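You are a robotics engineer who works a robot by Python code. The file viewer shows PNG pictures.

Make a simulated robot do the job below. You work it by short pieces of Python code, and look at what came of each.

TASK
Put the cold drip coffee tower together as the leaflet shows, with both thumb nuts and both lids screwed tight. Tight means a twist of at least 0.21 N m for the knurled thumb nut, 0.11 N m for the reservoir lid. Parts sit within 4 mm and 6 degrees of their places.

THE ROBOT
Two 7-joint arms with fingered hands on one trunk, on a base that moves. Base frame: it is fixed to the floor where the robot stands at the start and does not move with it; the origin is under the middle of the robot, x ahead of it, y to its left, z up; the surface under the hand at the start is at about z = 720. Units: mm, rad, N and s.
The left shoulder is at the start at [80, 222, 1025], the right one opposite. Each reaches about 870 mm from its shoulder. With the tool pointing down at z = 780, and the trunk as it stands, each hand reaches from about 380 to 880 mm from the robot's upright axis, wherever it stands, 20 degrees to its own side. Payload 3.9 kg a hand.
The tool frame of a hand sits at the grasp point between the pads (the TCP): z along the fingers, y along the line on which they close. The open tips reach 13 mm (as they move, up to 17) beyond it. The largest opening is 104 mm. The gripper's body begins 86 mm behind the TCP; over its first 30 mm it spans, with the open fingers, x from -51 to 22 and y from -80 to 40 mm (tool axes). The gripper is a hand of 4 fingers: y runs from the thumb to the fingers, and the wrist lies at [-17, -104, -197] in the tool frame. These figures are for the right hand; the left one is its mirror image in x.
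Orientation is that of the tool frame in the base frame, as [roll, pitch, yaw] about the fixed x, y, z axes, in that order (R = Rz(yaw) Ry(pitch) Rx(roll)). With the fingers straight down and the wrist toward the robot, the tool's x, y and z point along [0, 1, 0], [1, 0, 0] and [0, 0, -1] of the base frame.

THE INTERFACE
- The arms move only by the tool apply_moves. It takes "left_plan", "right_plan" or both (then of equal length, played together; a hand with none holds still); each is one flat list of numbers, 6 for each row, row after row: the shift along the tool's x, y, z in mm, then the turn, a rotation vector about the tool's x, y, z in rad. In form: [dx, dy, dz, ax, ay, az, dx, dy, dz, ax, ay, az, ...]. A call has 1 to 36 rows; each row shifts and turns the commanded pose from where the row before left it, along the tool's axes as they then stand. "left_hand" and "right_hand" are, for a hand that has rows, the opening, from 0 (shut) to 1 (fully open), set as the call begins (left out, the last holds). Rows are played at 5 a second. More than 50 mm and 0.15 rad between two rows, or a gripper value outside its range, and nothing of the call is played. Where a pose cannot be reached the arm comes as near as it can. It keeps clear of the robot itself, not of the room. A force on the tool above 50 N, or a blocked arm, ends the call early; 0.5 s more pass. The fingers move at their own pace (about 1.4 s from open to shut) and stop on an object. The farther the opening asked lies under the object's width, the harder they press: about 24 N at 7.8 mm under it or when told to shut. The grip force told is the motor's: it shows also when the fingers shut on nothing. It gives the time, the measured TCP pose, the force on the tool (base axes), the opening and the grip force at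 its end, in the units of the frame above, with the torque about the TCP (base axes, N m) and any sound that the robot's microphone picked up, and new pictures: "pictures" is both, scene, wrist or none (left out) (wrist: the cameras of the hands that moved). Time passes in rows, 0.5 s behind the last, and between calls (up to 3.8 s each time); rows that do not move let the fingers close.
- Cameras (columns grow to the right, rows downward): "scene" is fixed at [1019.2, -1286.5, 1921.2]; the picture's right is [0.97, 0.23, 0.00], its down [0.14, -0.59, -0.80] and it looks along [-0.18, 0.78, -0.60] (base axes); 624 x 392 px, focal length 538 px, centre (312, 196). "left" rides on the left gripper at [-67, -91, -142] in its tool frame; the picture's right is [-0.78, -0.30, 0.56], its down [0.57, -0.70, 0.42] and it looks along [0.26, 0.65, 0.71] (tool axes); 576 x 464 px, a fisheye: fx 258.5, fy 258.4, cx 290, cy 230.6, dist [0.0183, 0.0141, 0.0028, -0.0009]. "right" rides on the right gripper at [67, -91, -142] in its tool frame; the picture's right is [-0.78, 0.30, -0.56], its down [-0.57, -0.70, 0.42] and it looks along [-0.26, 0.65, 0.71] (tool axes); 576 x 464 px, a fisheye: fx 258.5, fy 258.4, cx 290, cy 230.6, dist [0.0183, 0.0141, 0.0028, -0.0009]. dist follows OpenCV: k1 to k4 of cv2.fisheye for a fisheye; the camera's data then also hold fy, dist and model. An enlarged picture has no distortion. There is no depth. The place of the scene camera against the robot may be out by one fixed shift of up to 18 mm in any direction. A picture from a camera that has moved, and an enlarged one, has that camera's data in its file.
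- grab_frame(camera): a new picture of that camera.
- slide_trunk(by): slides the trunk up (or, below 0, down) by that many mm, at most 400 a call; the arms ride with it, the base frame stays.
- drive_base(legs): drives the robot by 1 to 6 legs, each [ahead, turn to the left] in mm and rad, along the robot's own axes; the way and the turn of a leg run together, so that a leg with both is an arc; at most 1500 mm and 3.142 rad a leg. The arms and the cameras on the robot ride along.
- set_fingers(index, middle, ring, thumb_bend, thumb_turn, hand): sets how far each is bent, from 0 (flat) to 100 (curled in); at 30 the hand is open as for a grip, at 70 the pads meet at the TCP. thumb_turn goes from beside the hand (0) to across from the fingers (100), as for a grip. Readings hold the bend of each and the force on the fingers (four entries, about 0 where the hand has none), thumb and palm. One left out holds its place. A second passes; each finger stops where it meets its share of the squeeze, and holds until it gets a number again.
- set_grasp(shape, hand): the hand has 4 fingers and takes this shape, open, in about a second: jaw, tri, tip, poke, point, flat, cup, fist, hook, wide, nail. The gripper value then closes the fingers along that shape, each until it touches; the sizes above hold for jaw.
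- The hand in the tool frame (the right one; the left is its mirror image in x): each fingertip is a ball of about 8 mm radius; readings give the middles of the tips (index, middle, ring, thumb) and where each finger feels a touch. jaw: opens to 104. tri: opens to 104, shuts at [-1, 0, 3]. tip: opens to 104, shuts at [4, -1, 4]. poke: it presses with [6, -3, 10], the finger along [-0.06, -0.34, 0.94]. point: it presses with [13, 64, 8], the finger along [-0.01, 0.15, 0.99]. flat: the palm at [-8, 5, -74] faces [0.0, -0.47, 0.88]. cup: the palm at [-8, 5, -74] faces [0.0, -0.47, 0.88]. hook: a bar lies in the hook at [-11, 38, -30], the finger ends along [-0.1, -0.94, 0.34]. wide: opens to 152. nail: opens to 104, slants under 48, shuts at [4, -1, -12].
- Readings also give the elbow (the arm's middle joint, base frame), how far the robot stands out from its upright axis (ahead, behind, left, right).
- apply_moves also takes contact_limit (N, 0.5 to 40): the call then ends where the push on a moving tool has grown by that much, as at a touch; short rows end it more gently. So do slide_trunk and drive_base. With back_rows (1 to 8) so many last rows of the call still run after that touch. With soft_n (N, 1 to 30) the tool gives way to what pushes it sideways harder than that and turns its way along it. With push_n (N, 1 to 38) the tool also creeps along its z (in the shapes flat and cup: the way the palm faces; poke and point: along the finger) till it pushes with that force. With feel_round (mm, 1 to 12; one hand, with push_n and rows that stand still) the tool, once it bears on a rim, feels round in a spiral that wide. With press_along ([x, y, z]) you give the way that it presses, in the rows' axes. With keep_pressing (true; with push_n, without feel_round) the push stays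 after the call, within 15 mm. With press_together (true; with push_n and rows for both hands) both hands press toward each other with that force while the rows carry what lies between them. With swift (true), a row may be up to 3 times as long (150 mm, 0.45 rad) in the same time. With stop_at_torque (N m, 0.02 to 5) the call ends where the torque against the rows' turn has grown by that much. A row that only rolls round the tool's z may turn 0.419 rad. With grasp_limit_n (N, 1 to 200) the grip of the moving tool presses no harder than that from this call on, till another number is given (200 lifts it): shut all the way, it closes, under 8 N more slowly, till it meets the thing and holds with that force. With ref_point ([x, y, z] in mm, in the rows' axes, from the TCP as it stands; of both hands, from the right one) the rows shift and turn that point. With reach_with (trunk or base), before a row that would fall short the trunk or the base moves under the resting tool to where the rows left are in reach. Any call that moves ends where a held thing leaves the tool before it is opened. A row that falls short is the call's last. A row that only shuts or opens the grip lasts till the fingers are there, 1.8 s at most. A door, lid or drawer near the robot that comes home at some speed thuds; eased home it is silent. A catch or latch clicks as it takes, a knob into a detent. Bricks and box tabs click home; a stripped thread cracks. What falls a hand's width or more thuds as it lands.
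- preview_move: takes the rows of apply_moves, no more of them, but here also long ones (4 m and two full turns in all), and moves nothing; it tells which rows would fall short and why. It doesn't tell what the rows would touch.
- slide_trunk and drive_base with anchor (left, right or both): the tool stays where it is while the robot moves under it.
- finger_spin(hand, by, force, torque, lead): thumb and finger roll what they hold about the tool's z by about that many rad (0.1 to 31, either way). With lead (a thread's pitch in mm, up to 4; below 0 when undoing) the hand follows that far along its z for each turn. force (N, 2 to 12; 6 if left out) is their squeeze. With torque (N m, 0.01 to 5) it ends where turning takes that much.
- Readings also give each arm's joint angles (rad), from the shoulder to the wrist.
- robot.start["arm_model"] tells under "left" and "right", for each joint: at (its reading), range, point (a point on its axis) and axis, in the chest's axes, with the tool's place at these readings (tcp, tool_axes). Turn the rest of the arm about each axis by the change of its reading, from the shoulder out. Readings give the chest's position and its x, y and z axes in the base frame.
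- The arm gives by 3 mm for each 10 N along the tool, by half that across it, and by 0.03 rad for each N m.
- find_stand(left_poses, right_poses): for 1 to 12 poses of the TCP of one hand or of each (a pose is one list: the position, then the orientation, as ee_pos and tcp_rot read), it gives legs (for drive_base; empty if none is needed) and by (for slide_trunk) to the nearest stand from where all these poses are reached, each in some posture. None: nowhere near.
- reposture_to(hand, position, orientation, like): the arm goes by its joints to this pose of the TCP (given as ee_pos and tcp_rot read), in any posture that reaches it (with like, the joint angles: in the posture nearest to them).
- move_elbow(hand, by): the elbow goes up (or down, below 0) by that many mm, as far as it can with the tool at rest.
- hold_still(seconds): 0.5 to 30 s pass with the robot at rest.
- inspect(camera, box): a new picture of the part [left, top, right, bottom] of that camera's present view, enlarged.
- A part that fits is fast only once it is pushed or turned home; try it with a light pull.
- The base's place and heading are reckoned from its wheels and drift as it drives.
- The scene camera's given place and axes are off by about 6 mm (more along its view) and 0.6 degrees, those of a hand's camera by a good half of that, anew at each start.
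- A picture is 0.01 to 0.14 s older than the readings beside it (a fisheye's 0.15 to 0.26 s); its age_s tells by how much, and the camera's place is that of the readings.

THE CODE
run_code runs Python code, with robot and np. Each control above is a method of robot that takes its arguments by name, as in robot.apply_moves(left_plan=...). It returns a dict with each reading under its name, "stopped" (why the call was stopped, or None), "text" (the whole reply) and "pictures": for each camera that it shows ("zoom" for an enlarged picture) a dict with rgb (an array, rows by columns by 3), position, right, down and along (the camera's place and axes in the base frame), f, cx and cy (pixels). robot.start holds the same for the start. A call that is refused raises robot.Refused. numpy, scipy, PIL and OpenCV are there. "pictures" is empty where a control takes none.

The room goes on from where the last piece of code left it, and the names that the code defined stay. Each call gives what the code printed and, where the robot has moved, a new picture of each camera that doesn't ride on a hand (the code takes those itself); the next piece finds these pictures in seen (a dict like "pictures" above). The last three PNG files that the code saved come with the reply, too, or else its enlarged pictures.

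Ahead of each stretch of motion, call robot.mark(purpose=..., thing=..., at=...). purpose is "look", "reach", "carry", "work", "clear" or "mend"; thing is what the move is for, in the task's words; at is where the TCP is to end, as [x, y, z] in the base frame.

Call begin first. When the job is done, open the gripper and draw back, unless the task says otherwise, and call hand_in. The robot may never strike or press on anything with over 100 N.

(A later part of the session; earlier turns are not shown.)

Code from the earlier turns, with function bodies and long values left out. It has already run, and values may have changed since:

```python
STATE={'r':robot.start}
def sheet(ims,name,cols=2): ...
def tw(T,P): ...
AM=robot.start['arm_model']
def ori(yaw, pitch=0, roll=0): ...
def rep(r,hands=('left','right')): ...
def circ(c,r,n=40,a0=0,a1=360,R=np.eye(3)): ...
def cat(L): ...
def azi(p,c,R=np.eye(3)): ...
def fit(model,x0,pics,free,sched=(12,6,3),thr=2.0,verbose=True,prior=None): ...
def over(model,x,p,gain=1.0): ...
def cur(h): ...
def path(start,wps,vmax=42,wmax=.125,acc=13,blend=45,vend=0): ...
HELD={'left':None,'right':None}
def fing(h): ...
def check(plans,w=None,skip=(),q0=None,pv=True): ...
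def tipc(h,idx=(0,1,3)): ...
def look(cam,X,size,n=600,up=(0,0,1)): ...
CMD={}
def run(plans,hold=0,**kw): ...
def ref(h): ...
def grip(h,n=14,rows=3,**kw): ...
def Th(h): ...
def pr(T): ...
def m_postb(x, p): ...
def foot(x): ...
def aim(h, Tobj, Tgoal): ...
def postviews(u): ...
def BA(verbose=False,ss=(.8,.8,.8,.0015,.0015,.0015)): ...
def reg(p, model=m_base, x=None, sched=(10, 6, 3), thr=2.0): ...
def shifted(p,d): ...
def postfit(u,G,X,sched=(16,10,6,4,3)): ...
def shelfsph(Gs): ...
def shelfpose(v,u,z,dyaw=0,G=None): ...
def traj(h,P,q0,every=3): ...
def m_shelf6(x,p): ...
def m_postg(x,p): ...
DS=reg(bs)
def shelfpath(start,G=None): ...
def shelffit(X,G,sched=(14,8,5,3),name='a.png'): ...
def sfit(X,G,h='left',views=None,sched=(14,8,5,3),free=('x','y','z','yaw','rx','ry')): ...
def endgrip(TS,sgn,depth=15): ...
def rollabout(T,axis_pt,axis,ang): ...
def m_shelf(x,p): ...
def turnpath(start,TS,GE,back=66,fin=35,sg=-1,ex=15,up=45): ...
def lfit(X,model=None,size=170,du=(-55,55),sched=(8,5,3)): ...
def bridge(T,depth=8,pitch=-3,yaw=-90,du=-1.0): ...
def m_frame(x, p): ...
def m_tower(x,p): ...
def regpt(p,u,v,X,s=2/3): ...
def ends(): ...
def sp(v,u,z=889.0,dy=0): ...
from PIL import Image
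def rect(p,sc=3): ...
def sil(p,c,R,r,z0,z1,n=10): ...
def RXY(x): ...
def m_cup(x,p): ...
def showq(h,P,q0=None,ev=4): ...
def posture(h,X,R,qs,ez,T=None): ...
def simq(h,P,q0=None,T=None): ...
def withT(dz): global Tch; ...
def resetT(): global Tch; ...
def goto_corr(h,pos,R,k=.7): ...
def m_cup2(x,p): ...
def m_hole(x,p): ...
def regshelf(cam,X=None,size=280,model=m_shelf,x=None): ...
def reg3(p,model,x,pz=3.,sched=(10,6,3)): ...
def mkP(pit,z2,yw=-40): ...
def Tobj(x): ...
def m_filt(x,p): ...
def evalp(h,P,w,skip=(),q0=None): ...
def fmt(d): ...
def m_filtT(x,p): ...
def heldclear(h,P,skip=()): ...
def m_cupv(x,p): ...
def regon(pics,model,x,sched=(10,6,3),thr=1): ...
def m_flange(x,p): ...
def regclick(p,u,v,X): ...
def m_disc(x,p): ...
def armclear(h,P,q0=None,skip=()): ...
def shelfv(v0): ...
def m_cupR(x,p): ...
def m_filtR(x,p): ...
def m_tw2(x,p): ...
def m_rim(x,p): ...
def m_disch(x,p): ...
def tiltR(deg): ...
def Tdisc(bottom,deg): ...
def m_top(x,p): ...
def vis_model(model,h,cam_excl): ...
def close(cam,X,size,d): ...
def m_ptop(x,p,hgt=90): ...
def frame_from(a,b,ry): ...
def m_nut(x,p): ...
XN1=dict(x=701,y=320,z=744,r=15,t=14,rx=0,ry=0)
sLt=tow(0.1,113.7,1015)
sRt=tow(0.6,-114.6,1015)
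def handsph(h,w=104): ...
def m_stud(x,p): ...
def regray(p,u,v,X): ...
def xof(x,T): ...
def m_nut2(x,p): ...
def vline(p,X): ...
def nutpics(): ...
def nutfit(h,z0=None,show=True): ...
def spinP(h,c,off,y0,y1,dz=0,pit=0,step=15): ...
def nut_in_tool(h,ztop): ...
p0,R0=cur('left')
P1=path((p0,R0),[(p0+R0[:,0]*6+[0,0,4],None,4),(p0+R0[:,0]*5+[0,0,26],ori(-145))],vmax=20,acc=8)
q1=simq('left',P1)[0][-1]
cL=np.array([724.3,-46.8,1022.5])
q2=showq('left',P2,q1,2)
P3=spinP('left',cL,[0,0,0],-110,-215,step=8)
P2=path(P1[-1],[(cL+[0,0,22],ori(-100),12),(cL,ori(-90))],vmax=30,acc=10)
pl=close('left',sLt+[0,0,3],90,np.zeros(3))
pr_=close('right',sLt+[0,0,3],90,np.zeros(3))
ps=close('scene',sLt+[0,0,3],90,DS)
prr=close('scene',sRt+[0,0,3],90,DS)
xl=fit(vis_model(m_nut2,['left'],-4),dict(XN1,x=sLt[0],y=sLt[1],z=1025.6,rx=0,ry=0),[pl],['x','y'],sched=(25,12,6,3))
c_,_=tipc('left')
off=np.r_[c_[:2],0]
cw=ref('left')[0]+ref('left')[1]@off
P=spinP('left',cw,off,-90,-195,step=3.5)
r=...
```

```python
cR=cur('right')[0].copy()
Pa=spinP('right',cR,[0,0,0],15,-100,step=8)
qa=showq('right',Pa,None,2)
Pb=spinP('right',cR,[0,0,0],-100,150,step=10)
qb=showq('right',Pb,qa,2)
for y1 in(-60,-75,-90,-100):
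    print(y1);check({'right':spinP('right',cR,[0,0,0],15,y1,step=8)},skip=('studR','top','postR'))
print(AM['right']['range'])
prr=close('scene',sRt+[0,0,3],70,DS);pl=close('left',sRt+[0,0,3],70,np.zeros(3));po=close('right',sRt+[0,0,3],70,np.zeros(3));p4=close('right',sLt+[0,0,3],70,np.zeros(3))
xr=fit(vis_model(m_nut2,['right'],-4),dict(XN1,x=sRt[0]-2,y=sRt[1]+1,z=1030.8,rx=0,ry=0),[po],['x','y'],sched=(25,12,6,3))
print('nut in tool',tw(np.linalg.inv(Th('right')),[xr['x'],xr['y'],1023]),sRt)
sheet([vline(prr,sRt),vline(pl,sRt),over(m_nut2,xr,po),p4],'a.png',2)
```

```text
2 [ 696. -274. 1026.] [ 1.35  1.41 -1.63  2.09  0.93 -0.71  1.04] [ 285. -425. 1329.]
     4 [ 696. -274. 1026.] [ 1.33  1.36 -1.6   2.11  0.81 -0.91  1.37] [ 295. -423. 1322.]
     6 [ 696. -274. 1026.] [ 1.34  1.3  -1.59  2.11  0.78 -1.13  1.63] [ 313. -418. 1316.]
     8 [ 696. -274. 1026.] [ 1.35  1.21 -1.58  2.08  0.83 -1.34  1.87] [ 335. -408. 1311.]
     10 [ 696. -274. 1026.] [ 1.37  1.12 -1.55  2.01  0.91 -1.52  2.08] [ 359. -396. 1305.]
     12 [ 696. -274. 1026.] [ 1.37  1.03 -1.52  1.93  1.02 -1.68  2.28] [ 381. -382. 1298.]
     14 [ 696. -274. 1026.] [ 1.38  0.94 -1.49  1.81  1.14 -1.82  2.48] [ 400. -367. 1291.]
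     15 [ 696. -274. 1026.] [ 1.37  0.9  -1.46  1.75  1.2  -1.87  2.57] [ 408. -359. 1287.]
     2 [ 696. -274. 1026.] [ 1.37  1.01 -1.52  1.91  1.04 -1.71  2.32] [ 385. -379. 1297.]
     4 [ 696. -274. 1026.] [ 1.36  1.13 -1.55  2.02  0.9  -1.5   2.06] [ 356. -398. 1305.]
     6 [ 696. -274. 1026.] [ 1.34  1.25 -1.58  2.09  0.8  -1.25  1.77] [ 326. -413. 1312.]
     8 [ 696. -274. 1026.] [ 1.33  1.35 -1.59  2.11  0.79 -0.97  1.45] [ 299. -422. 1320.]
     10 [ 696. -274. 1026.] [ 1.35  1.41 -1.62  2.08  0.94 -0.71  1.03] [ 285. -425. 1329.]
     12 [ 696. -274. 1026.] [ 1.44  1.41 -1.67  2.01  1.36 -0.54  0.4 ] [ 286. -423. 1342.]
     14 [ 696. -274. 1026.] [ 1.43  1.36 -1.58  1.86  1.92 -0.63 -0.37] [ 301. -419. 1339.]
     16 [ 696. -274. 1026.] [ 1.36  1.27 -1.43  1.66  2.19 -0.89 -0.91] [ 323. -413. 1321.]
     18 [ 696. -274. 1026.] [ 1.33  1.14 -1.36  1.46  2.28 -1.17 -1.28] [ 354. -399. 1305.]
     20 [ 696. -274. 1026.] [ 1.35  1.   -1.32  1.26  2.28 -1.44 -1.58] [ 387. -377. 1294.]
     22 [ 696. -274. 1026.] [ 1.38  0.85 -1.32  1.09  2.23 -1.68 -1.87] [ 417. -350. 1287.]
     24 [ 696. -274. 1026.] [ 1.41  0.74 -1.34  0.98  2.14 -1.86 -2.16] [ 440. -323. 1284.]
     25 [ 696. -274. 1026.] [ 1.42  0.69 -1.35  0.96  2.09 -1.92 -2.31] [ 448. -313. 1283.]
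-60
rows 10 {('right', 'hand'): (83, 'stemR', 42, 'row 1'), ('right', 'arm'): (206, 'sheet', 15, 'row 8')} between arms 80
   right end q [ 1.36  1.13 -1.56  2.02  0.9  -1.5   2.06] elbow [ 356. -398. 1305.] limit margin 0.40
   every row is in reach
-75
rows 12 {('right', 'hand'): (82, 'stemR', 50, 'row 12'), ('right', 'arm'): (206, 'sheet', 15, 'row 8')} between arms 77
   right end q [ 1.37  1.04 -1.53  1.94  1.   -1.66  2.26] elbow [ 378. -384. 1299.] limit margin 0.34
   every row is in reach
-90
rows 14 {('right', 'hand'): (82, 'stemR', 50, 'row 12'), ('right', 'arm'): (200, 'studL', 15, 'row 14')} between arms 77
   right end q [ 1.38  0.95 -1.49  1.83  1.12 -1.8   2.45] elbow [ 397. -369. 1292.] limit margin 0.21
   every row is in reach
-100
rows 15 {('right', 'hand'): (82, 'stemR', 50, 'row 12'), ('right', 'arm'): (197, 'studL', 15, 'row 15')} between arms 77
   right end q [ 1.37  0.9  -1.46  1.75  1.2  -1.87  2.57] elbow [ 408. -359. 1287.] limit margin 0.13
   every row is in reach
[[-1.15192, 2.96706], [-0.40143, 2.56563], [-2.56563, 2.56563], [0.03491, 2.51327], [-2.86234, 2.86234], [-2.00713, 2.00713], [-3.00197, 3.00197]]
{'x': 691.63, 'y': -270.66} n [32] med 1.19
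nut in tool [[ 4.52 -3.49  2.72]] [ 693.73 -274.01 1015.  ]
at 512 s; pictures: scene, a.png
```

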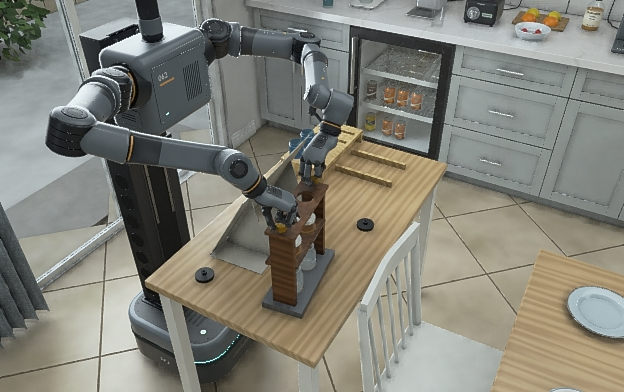

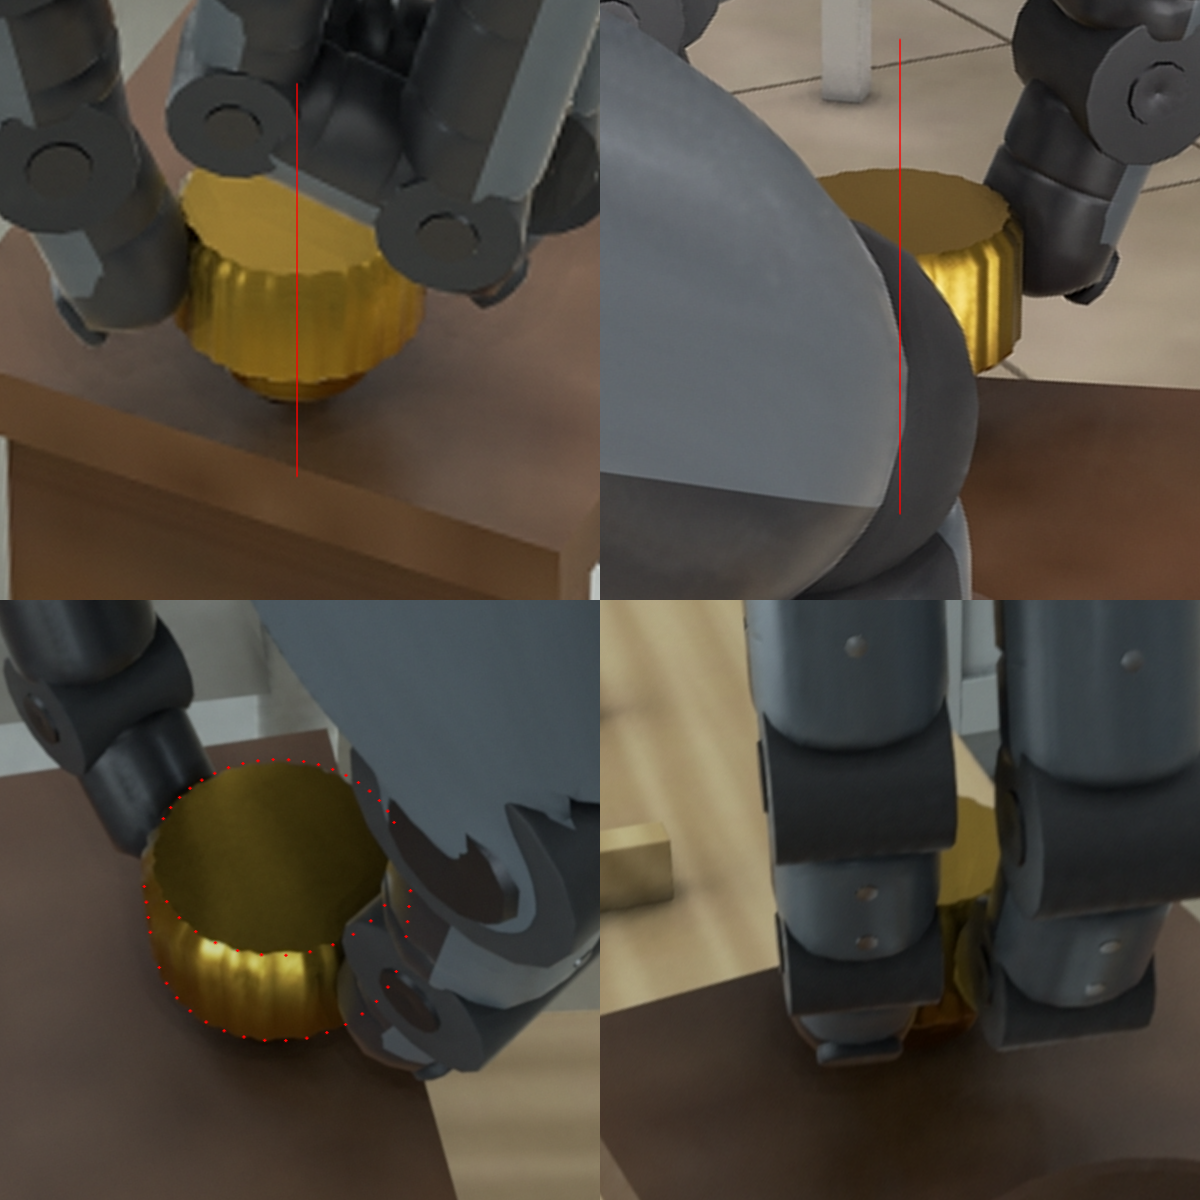

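```python
CMD.pop('right',None)
p0,R0=cur('right');off=np.array([4.3,-1.5,0]);cw=p0+R0@off;print(cw)
P=spinP('right',cw,off,15,-85,step=7.5)
robot.mark(purpose='work',thing='knurled thumb nut (right)',at=P[-1][0].tolist())
r=run({'right':P},push_n=2.5,stop_at_torque=0.15);fing('right');print(r['left_contact_force'],r['left_ft_torque'],r.get('right_touch'))
def zfit(st,z0,cams):
    out=[]
    for cn,d in cams:
        p=close(cn,st+[0,0,5],70,d)
        def mm(x,p): 
            R=RXY(x);c=np.array([x['x'],x['y'],x['z']]);a=azi(p,c,R)
            return cat([circ(c,13.6,20,a+110,a+250,R=R),circ(c-R@[0,0,15.3],14.5,16,a-70,a+70,R=R),circ(c,13.4,12,a-60,a+60,R=R)]+sil(p,c,R,14.8,-13,-3,4))
        try:
            y=fit(vis_model(mm,['left','right'],-4),dict(XN1,x=st[0],y=st[1],z=z0,rx=0,ry=0),[p],['x','y','z'],sched=(25,12,6,3),prior={'x':.6,'y':.6},verbose=False)
            print(cn,np.round([y['x'],y['y'],y['z']],2));out.append(over(mm,y,p))
        except Exception as e: print(cn,e);out.append(p['rgb'])
    return out
sheet(zfit(sRt,1030,[('scene',DS),('left',np.zeros(3))]),'a.png',2)
```

```text
[ 693.63 -270.34 1025.7 ]
t 514.9 stopped None
  right [688.2, -273.9, 1025.2] yaw/pitch/roll -84.6 0.4 0.2 F [-1.1, 0.4, 1.9] M [0.0, 0.04, 0.04] w 24.0 gf 12.3 
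    q [1.299, 0.988, -1.428, 1.904, 1.025, -1.803, 2.377] elbow [385.3, -382.1, 1276.0]
   {'right_touch': [[6.3, 13.1, 3.4], None, None, [0.8, -15.8, 2.7]]}
right tips [[8.0, 18.3, 3.1], [-11.3, -2.5, -57.5], [-29.7, -4.1, -65.2], [-0.9, -21.6, 2.8]] ff [10.5, 0.0, 0.0, 0.0, 11.4, 0.0] bend [62.0, 100.0, 100.0, 60.0, 100.0] tip
[0.3, -0.4, 0.9] [0.0, 0.01, 0.29] [[6.3, 13.1, 3.4], None, None, [0.8, -15.8, 2.7]]
scene [ 693.64 -273.94 1031.21]
left [ 689.65 -268.96 1031.95]
at 515 s; pictures: scene, a.png
```

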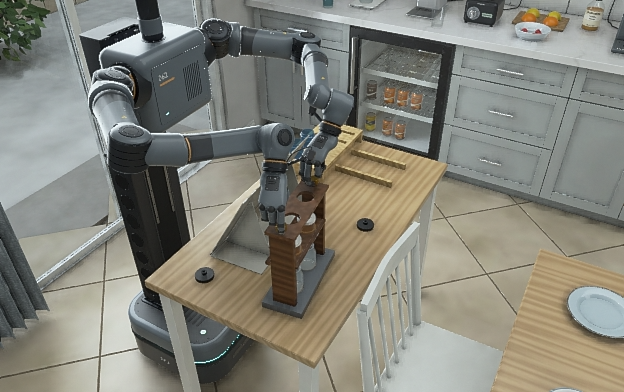

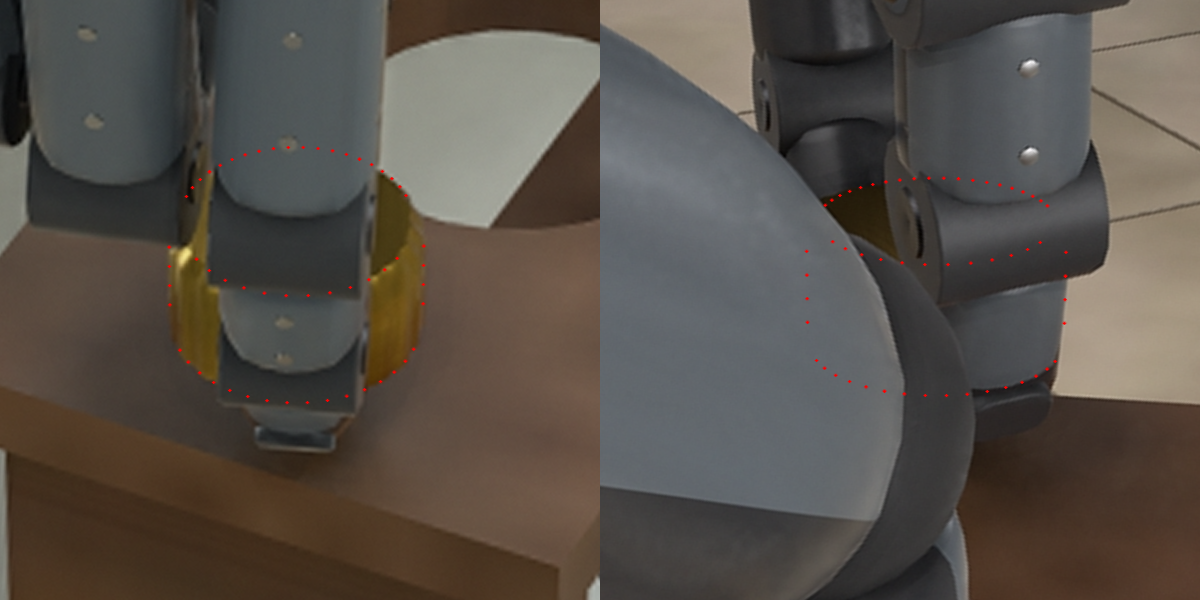

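```python
cR=np.array([693.2,-271.6,1026.0])
robot.mark(purpose='work',thing='knurled thumb nut (right)',at=cR.tolist())
r=robot.set_grasp(shape='tri',hand='right');rep(r,('right',));CMD.pop('right',None)
P=[(cR,ori(-78))]+spinP('right',cR,[0,0,0],-78,135,step=14)
print(fmt(evalp('right',P,50,skip=('studR','top','postR'))))
r=run({'right':P},right_hand=0.48)
po=close('right',sRt+[0,0,3],70,np.zeros(3))
xr=fit(vis_model(m_nut2,['right'],-4),dict(XN1,x=cR[0],y=cR[1],z=1030.4,rx=0,ry=0),[po],['x','y'],sched=(25,12,6,3))
print('nut in tool',tw(np.linalg.inv(Th('right')),[xr['x'],xr['y'],1023]));fing('right')
sheet(zfit(sRt,1030,[('scene',DS),('left',np.zeros(3))])+[over(m_nut2,xr,po)],'a.png',2)
```

```text
t 515.8 stopped None
  right [688.7, -272.9, 1025.0] yaw/pitch/roll -84.6 0.3 0.1 F [-0.5, -0.4, -0.2] M [0.0, 0.02, 0.02] w 91.4 gf 0.1 
    q [1.299, 0.986, -1.429, 1.901, 1.025, -1.801, 2.374] elbow [383.6, -380.0, 1280.8]
J4 2.12 J6 0.58 dq 0.49 lim 0.18 cl 75 em 0.0009 q [ 1.38  0.78 -1.29  1.04  2.15 -1.82 -2.06] el [ 432. -334. 1281.]
t 520.0 stopped None
  right [695.0, -271.9, 1024.7] yaw/pitch/roll 134.7 0.4 0.2 F [-0.6, -0.3, 0.0] M [-0.01, 0.01, -0.01] w 49.3 gf 0.0 
    q [1.346, 0.757, -1.239, 1.025, 2.103, -1.843, -2.058] elbow [434.9, -332.5, 1276.7]
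   miss [ 1.8 -0.3 -1.3] [ 0.11  0.43 -0.28]
{'x': 690.73, 'y': -272.85} n [50] med 1.19
nut in tool [[3.7  2.32 1.73]]
right tips [[9.9, 31.9, 3.4], [-10.8, 32.5, 4.4], [-29.6, -6.5, -53.6], [-0.3, -33.4, 3.6]] ff [0.0, 0.1, 0.0, 0.0, 0.1, 0.1] bend [51.0, 51.0, 95.0, 51.0, 100.0] tri
scene [ 692.61 -274.06 1030.83]
left [ 691.29 -273.85 1029.27]
at 520 s; pictures: scene, a.png
```

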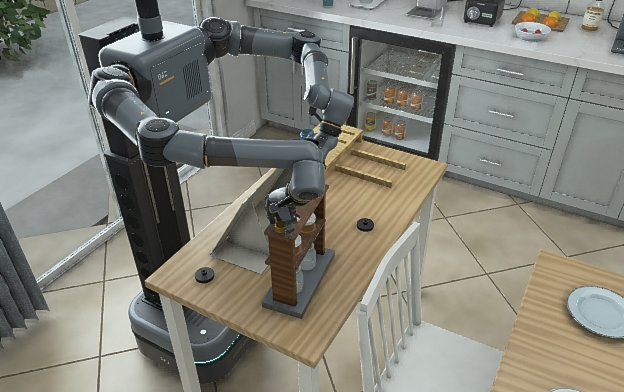

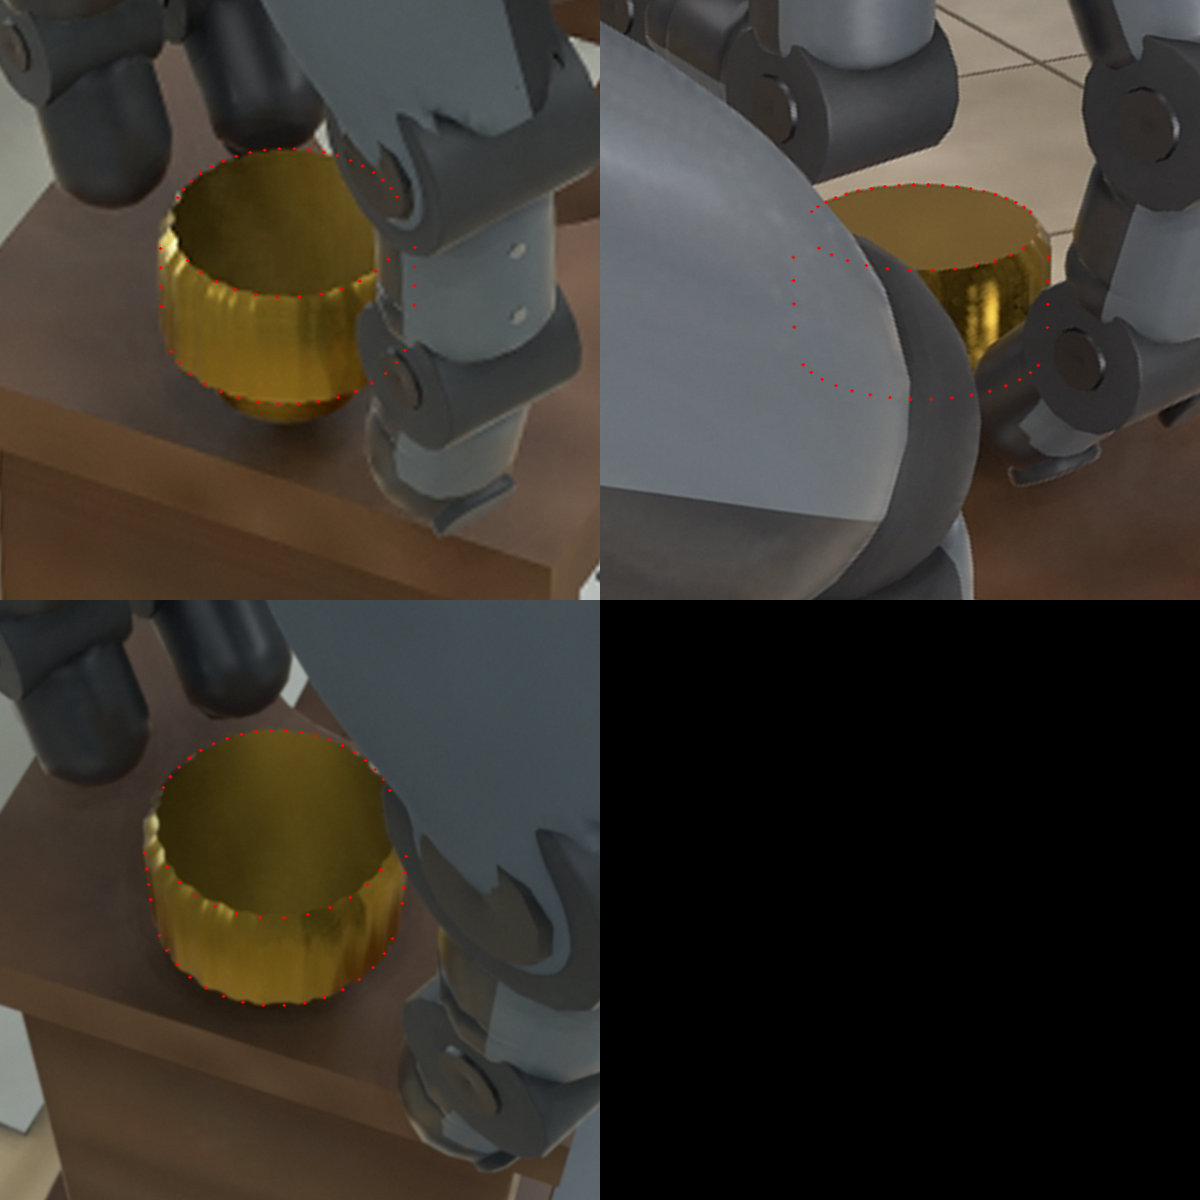

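```python
def touchc(h):
    t=[x for x in STATE['r'][h+'_touch'] if x is not None]
    P=np.array(t)[:, :2]
    if len(P)<3: return None
    A=2*(P[1:]-P[0]);b=(P[1:]**2).sum(1)-(P[0]**2).sum();c=np.linalg.lstsq(A,b,rcond=None)[0];return c,np.linalg.norm(P[0]-c)
p,R=ref('right');c2=p+R@np.array([3.5,2.8,0])+[0,0,1.0]
r=run({'right':[(c2,R)]*4},right_hand=0.0,grasp_limit_n=12);fing('right');print(touchc('right'),r['right_mean force'],c2)
```

```text
t 521.3 stopped None
  right [688.4, -272.2, 1026.3] yaw/pitch/roll 134.6 0.3 0.3 F [0.6, -0.6, 0.0] M [-0.01, -0.01, 0.04] w 21.8 gf 1.4 
    q [1.339, 0.784, -1.236, 1.065, 2.108, -1.836, -2.042] elbow [424.8, -338.6, 1276.4]
   miss [-0.35 -0.11 -0.7 ] [-0.01  0.47 -0.45]
   {'right_mean force': [-0.17, 0.34, 0.22], 'right_touch': [[4.7, 12.2, 3.4], [-8.3, 11.6, 4.0], None, [-1.2, -16.1, 3.0]]}
right tips [[7.4, 16.7, 4.0], [-10.8, 19.0, 3.8], [-29.6, -6.5, -53.6], [0.3, -23.3, 3.1]] ff [0.8, 1.5, 0.0, 0.0, 2.1, 0.0] bend [62.0, 61.0, 95.0, 61.0, 100.0] tri
(array([-1.19, -1.34]), np.float64(14.762738719540598)) [-0.17, 0.34, 0.22] [ 688.75 -272.09 1027.  ]
at 521 s; pictures: scene
```

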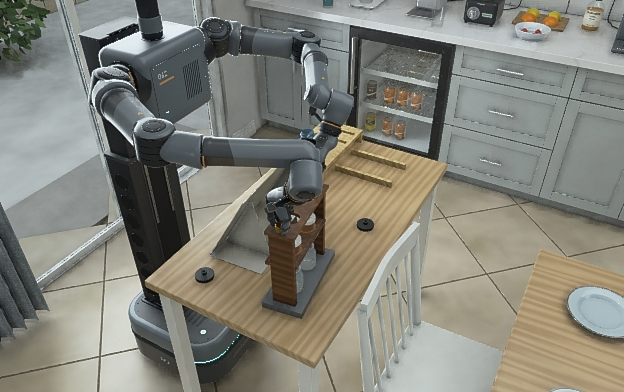

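```python
def roll(h,ang,step,off=(0,0,0),dz=0,pre=0,**kw):
    n=int(np.ceil(abs(ang)/step));rows=[0.]*6*pre+[0,0,dz/n,0,0,float(np.radians(ang))/n]*n
    if np.any(off): kw['ref_point']=[float(x) for x in off]
    r=robot.apply_moves(**{h+'_plan':rows},**kw);CMD.pop(h,None);rep(r,(h,));return r
try:
    r=roll('right',220,11,off=(-1.2,-1.3,0),push_n=2,stop_at_torque=0.2)
except robot.Refused as e:
    print('refused',e)
fing('right');print(touchc('right'),r['left_contact_force'],r['left_ft_torque'])
sheet(zfit(sRt,1030,[('scene',DS),('left',np.zeros(3))]),'a.png',2)
```

```text
t 525.7 stopped None
  right [691.7, -272.3, 1024.3] yaw/pitch/roll -85.5 -0.3 0.1 F [3.0, 2.6, 2.8] M [0.02, -0.02, 0.02] w 21.5 gf 12.1 
    q [1.119, 0.915, -1.223, 1.855, 0.892, -1.911, 2.295] elbow [382.2, -374.5, 1237.6]
right tips [[8.0, 16.0, 3.5], [-11.5, 16.7, 3.6], [-29.8, -5.6, -64.2], [1.2, -20.7, 3.4]] ff [5.3, 6.1, 0.1, 0.0, 13.0, 0.0] bend [64.0, 63.0, 100.0, 61.0, 100.0] tri
(array([-2.29, -1.68]), np.float64(15.149546156900723)) [-1.9, -1.5, 0.4] [-0.02, 0.01, 0.07]
scene [ 691.48 -274.06 1030.16]
left [ 692.38 -273.97 1029.66]
at 526 s; pictures: scene, a.png
```

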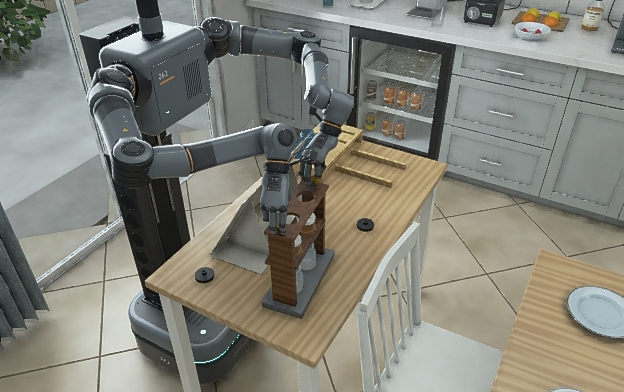

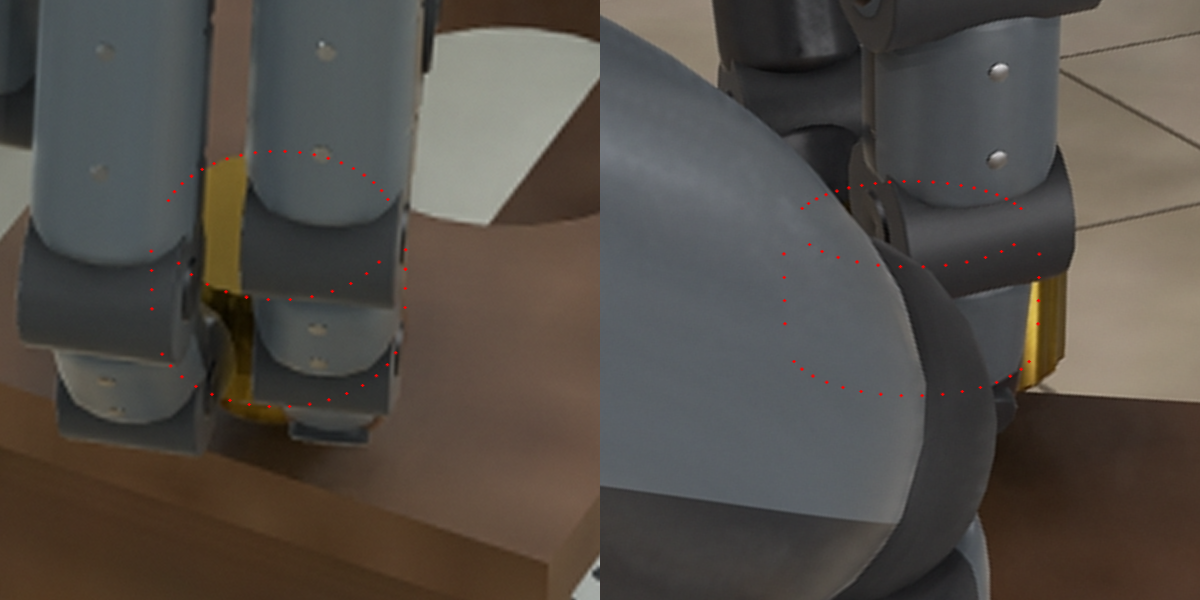

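```python
def yawof(h): 
    y=cur(h)[1][:,1];return np.degrees(np.arctan2(y[1],y[0]))
def cycle(h,y0,y1,off,shift=(0,0,0),opn=0.46,gl=12,tq=0.2,step=11,ynow=None,**kw):
    yn=yawof(h) if ynow is None else ynow
    ang=y0-yn;n=int(np.ceil(ang/14));R=cur(h)[1]
    rows=[0.]*6+[float(x) for x in R.T@np.array(shift,float)]+[0,0,-0.1]+[0,0,0,0,0,-float(np.radians(ang)-0.1)/n]*n
    r=robot.apply_moves(**{h+'_plan':rows,h+'_hand':opn},ref_point=[float(x) for x in off]);CMD.pop(h,None);rep(r,(h,))
    if r['stopped']: return r
    r=roll(h,y0-y1,step,off=off,pre=1,stop_at_torque=tq,grasp_limit_n=gl,**{h+'_hand':0.0},**kw)
    tc=touchc(h)
    if tc is not None: print('   centre tool',tc[0].round(1),'world',tw(Th(h),np.r_[tc[0],0])[0].round(1))
    return r
offR=(-2,-1.5,0)
r=cycle('right',130,-75,offR,shift=(2.5,0,0),dz=0.57)
print(r['left_contact_force'],r['left_ft_torque'])
if not r['stopped'] and np.linalg.norm(r['right_contact_force'])<7:
    r=cycle('right',130,-75,offR,dz=0.57);print(r['left_contact_force'],r['left_ft_torque'])
sheet(zfit(sRt,1029,[('scene',DS),('left',np.zeros(3))]),'a.png',2)
```

```text
t 531.2 stopped None
  right [689.5, -273.0, 1024.0] yaw/pitch/roll 130.2 0.2 -0.1 F [-0.2, -0.6, 0.4] M [-0.02, 0.01, -0.02] w 47.8 gf 0.1 
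    q [1.258, 0.787, -1.107, 1.094, 2.033, -1.834, -1.957] elbow [420.4, -344.1, 1262.4]
t 536.5 stopped None
  right [694.2, -271.7, 1023.8] yaw/pitch/roll -74.8 0.0 -0.4 F [-0.5, 1.6, -0.4] M [-0.05, 0.02, 0.0] w 21.3 gf 11.7 
    q [1.141, 0.977, -1.283, 1.916, 0.85, -1.792, 2.164] elbow [368.5, -383.5, 1249.7]
   centre tool [-3.2 -1.5] world [ 690.7 -271.1 1023.8]
[-1.2, -0.7, 0.8] [-0.05, 0.02, 0.02]
t 541.4 stopped None
  right [690.3, -271.8, 1024.7] yaw/pitch/roll 130.0 0.3 -0.2 F [-0.6, -0.6, -0.2] M [-0.04, 0.0, -0.03] w 48.2 gf 0.0 
    q [1.283, 0.794, -1.141, 1.089, 2.066, -1.824, -1.96] elbow [420.8, -344.9, 1267.2]
t 547.1 stopped None
  right [693.8, -272.8, 1024.2] yaw/pitch/roll -75.1 -0.2 -0.3 F [-0.4, 0.8, 0.3] M [-0.01, 0.02, 0.02] w 22.2 gf 11.9 
    q [1.187, 0.997, -1.323, 1.923, 0.894, -1.772, 2.185] elbow [371.2, -386.3, 1257.3]
   centre tool [-1.6 -0.7] world [ 692.  -272.5 1024.2]
[0.2, -1.1, 0.5] [-0.02, -0.06, 0.02]
scene [ 696.81 -274.   1029.01]
left [ 692.75 -274.08 1029.17]
at 547 s; pictures: scene, a.png
```

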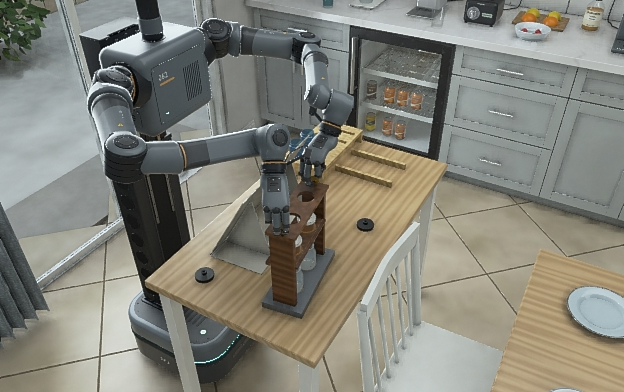

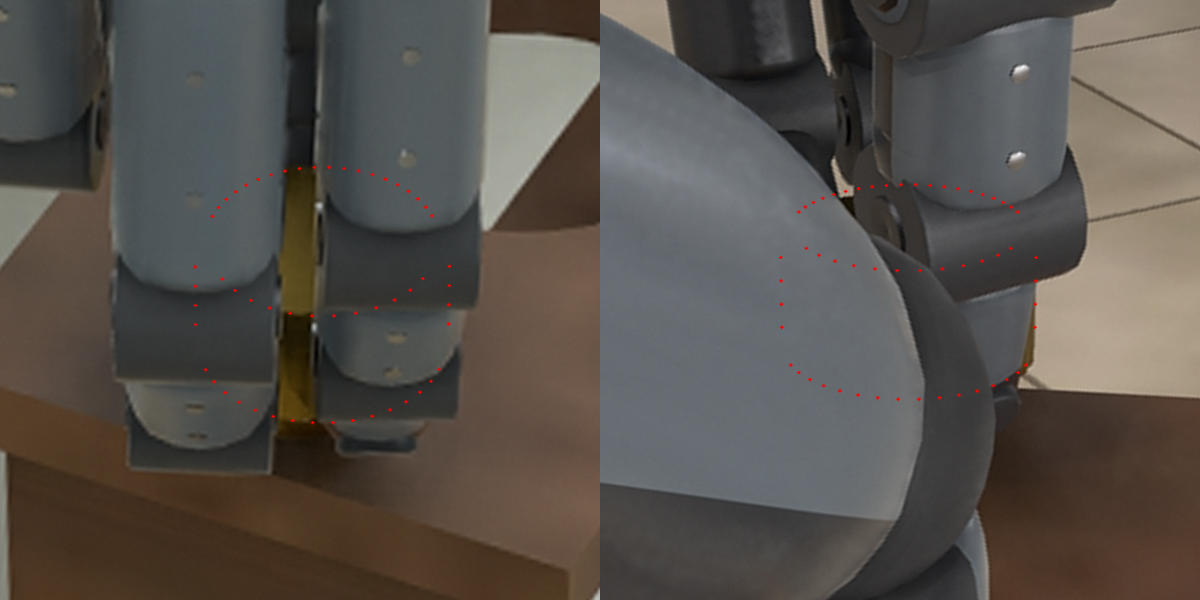

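```python
for i in range(4):
    r=cycle('right',130,-75,offR,dz=0.5);print(r['left_contact_force'],r['left_ft_torque'])
    if r['stopped'] or np.linalg.norm(r['right_contact_force'])>7: break
fing('right')
sheet(zfit(sRt,1027,[('scene',DS),('left',np.zeros(3))]),'a.png',2)
```

```text
t 552.1 stopped None
  right [690.5, -271.9, 1023.8] yaw/pitch/roll 129.9 0.4 0.1 F [-0.2, -1.0, 0.0] M [0.02, 0.01, -0.01] w 47.9 gf 0.0 
    q [1.299, 0.801, -1.176, 1.091, 2.091, -1.81, -1.967] elbow [419.3, -345.5, 1270.9]
t 557.5 stopped None
  right [695.6, -273.1, 1024.0] yaw/pitch/roll -75.2 -0.2 -0.1 F [1.0, 0.7, -0.1] M [0.03, 0.02, 0.03] w 21.0 gf 8.2 
    q [1.223, 1.009, -1.368, 1.927, 0.915, -1.744, 2.206] elbow [373.0, -388.9, 1264.2]
   centre tool [-2.8 -1.3] world [ 692.6 -272.6 1024. ]
[-0.4, -1.2, 0.2] [-0.01, 0.03, 0.03]
t 562.4 stopped None
  right [689.9, -272.4, 1023.6] yaw/pitch/roll 130.3 0.5 0.1 F [0.0, 0.9, -0.1] M [-0.02, 0.01, 0.0] w 47.8 gf 0.0 
    q [1.306, 0.792, -1.197, 1.072, 2.098, -1.808, -1.984] elbow [426.2, -341.7, 1275.9]
t 567.6 stopped None
  right [696.3, -272.4, 1023.0] yaw/pitch/roll -74.9 -0.3 0.1 F [-0.4, 1.8, 0.1] M [0.02, 0.01, 0.03] w 19.3 gf 11.8 
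    q [1.267, 1.021, -1.424, 1.934, 0.937, -1.709, 2.227] elbow [376.9, -387.1, 1281.0]
   centre tool [-2.6  0. ] world [ 693.8 -273.1 1023. ]
[-2.0, -2.1, 0.8] [-0.02, -0.01, -0.01]
t 572.5 stopped None
  right [690.6, -271.8, 1022.9] yaw/pitch/roll 130.3 0.3 0.2 F [-0.2, 0.3, -0.7] M [-0.02, 0.01, -0.02] w 47.4 gf 0.1 
    q [1.33, 0.799, -1.239, 1.073, 2.129, -1.792, -1.99] elbow [423.4, -339.6, 1279.1]
t 577.8 stopped None
  right [694.6, -273.7, 1023.4] yaw/pitch/roll -74.9 -0.4 0.0 F [0.2, 1.6, -0.3] M [0.0, 0.01, 0.03] w 21.3 gf 12.1 
    q [1.318, 1.031, -1.478, 1.939, 0.97, -1.684, 2.244] elbow [376.7, -385.8, 1288.6]
   centre tool [-1.7 -1.3] world [ 692.6 -272.9 1023.4]
[-1.6, -0.3, -0.4] [-0.01, 0.03, 0.01]
t 582.7 stopped None
  right [690.0, -272.0, 1022.5] yaw/pitch/roll 130.3 0.4 0.2 F [-0.2, 0.1, 0.0] M [0.02, 0.01, -0.01] w 47.7 gf 0.2 
    q [1.349, 0.803, -1.276, 1.07, 2.157, -1.78, -1.998] elbow [424.6, -343.3, 1283.0]
t 588.2 stopped None
  right [696.2, -273.0, 1023.6] yaw/pitch/roll -75.2 -0.0 -0.1 F [3.5, 1.7, -0.6] M [0.05, -0.02, 0.07] w 20.6 gf 12.3 
    q [1.354, 1.026, -1.531, 1.93, 0.986, -1.658, 2.264] elbow [380.6, -384.3, 1301.4]
   centre tool [-4.2 -1.5] world [ 691.8 -272.6 1023.6]
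[-3.5, -0.3, 0.9] [0.0, -0.02, 0.0]
right tips [[8.0, 13.4, 4.1], [-10.9, 18.6, 4.1], [-30.4, -5.5, -63.7], [-1.9, -21.4, 2.7]] ff [5.5, 5.8, 0.0, 0.1, 10.5, 0.0] bend [66.0, 63.0, 100.0, 60.0, 100.0] tri
scene [ 692.39 -274.01 1026.28]
left [ 691.2  -274.04 1028.17]
at 588 s; pictures: scene, a.png
```

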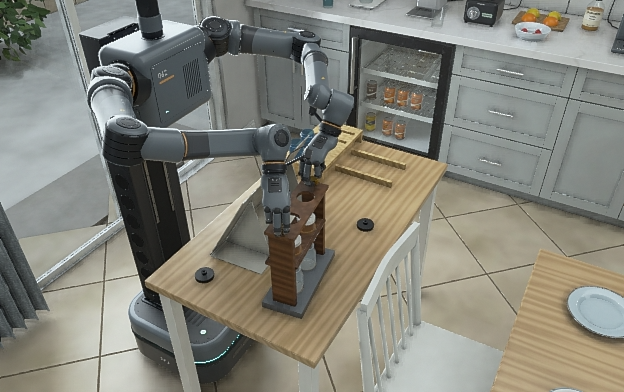

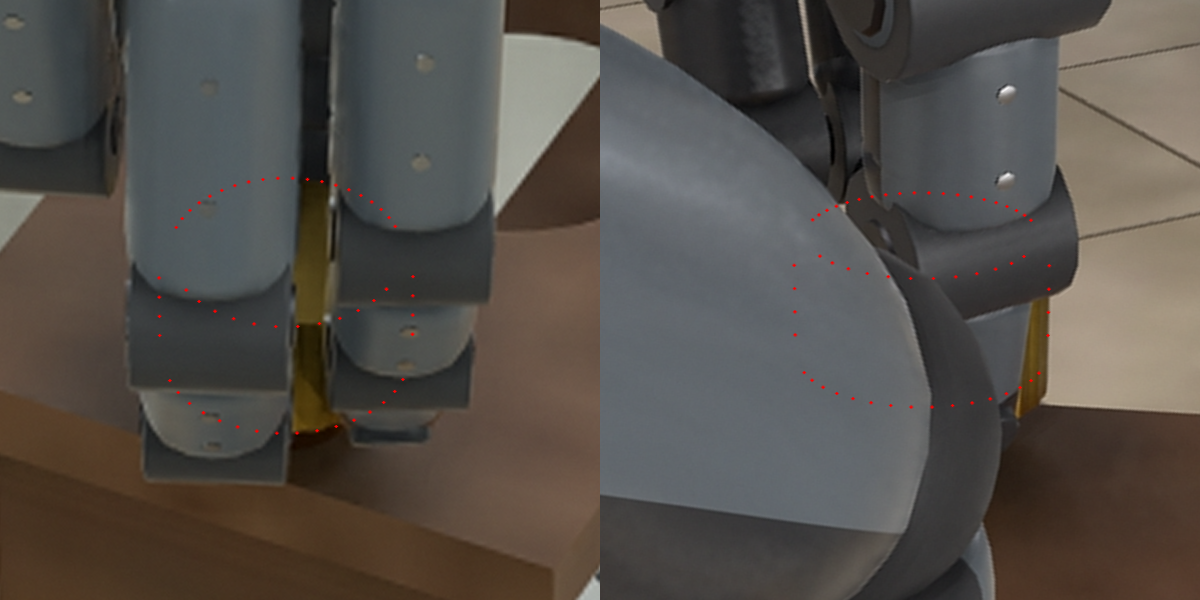

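```python
r=cycle('right',120,-55,offR,gl=20,tq=0.30,step=5,dz=0.3);print(r['left_contact_force'],r['left_ft_torque']);fing('right')
sheet(zfit(sRt,1026,[('scene',DS),('left',np.zeros(3))]),'a.png',2)
```

```text
t 593.5 stopped None
  right [689.2, -273.4, 1024.2] yaw/pitch/roll 120.3 0.5 0.2 F [1.2, -0.2, 0.7] M [0.01, 0.01, 0.0] w 47.6 gf 0.1 
    q [1.34, 0.866, -1.292, 1.127, 2.213, -1.672, -1.866] elbow [413.6, -353.6, 1289.1]
t 598.9 stopped stopped in row 13 (right hand): the torque grew by the amount asked; the commanded pose is now the measured one
  right [691.5, -271.1, 1024.7] yaw/pitch/roll 67.7 -0.0 0.5 F [-0.8, -0.8, 1.2] M [0.0, -0.01, 0.27] w 20.2 gf 19.8 
    q [1.274, 1.213, -1.346, 1.6, 2.192, -0.993, -1.045] elbow [335.4, -409.5, 1316.1]
   centre tool [-1.8 -1.5] world [ 692.6 -273.1 1024.7]
[-0.5, 0.6, -0.2] [-0.01, 0.0, 0.03]
right tips [[7.9, 15.3, 2.8], [-11.3, 17.0, 3.6], [-29.4, -3.7, -65.4], [-0.6, -20.8, 2.6]] ff [10.3, 8.2, 0.1, 0.0, 18.0, 0.1] bend [64.0, 63.0, 100.0, 60.0, 100.0] tri
scene [ 693.44 -273.96 1026.37]
left [ 695.06 -274.02 1026.44]
at 599 s; pictures: scene, a.png
```

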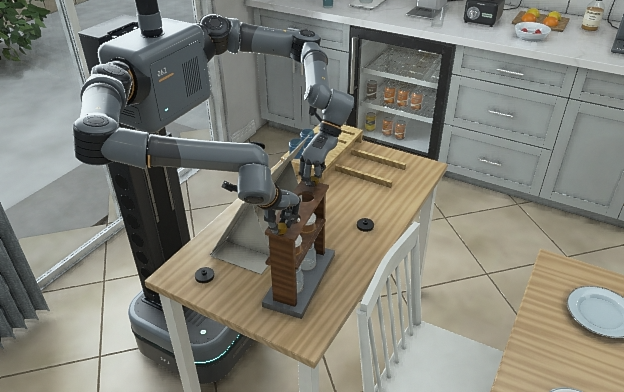

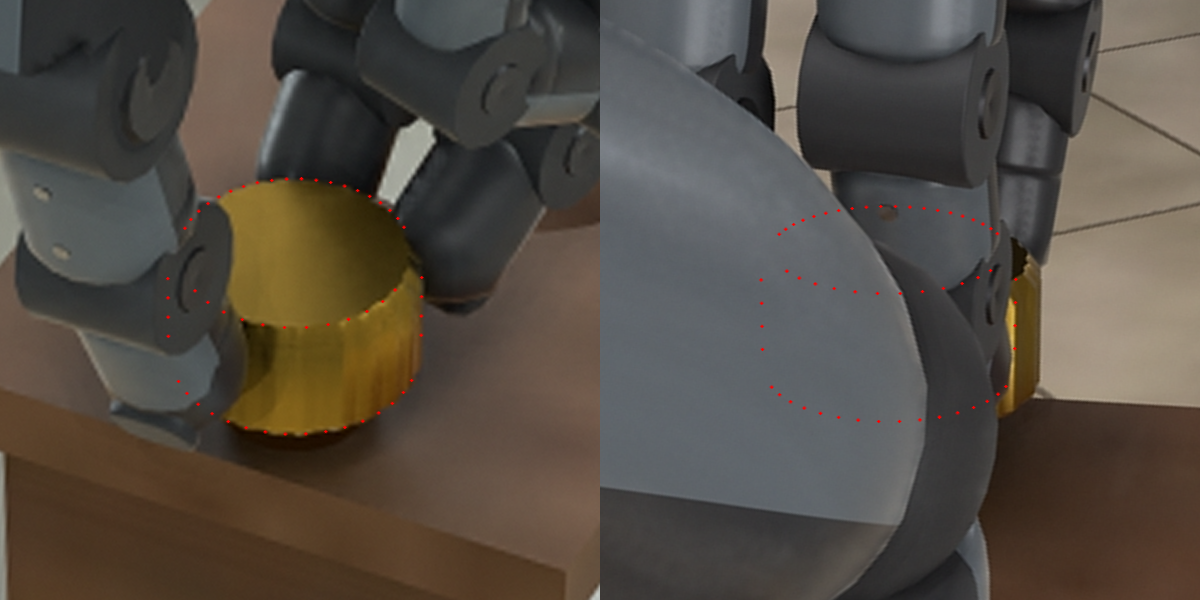

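```python
robot.mark(purpose='work',thing='knurled thumb nut (left)',at=cur('left')[0].tolist())
print(touchc('left'),STATE['r']['left_ft_torque'])
tc=touchc('left')[0]
r=roll('left',45,3,off=(tc[0],tc[1],0),stop_at_torque=0.29);fing('left');print(r['right_ft_torque'],r['right_contact_force'])
import os,glob
print(sorted(glob.glob('*.png')))
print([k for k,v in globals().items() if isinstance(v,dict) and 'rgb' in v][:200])
```

```text
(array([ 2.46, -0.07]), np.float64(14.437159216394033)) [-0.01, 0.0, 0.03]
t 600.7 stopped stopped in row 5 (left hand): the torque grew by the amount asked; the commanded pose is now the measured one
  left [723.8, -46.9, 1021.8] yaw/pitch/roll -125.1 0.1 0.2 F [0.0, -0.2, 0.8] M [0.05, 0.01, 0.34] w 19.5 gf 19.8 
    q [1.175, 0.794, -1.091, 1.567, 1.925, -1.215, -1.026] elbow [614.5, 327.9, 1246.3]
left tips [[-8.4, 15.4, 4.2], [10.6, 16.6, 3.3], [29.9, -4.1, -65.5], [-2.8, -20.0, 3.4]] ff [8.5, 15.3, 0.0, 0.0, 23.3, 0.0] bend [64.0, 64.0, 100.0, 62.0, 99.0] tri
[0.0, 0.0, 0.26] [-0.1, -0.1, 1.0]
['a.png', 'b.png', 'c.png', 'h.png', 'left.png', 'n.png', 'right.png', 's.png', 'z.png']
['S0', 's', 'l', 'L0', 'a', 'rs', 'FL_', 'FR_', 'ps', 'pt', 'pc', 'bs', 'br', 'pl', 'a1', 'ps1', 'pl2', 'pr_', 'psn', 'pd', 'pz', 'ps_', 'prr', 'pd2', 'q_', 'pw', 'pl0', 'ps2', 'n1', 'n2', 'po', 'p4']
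at 601 s; pictures: scene
```

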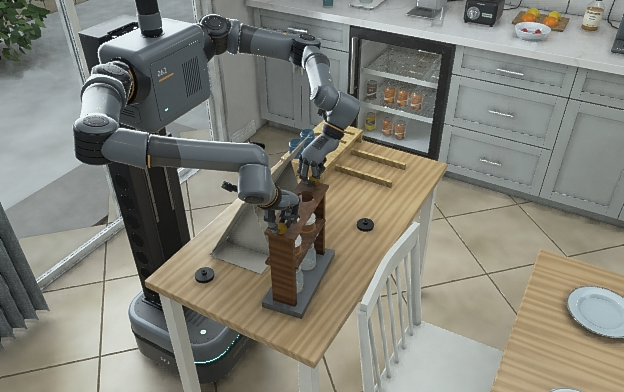

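```python
ims=[look('scene',[600,470,815],200),look('scene',[865,136,733],110),look('scene',[417,-208,733],110),look('left',[600,470,815],240)]
sheet(ims,'a.png',2)
for k in ['S0','l','L0','a','rs','FL_','FR_','pt','pc','bs','br','a1']:
    v=globals()[k];print(k,v['rgb'].shape,np.round(v['position']),np.round(v['along'],2),v.get('t'),v.get('cam'))
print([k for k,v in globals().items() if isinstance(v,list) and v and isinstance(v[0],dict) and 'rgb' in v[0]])
for f in ['h.png','s.png','z.png','left.png','right.png']: print(f,Image.open(f).size)
sheet([np.array(Image.open(f).convert('RGB').resize((600,480))) for f in ['h.png','s.png','z.png','left.png','right.png']],'b.png',3)
```

```text
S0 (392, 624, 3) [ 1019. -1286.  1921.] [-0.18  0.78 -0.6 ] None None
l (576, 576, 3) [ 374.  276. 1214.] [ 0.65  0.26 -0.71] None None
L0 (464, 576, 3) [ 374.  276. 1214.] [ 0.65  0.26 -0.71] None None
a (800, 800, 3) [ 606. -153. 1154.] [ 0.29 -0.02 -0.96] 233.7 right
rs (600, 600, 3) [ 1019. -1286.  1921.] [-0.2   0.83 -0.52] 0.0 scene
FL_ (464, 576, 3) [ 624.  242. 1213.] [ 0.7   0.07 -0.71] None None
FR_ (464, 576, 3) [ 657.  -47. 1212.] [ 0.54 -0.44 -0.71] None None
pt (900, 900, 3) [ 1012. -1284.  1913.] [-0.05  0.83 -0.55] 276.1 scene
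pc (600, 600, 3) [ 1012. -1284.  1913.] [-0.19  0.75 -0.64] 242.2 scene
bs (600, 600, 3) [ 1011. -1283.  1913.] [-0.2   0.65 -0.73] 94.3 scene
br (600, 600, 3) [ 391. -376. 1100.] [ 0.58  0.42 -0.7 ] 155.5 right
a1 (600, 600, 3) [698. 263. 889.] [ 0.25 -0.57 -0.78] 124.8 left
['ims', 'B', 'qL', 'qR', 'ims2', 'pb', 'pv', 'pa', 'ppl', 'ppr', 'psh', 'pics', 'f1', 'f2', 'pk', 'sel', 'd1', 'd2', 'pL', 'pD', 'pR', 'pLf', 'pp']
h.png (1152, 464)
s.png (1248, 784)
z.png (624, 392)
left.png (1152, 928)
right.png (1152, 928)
at 601 s; pictures: a.png, b.png
```

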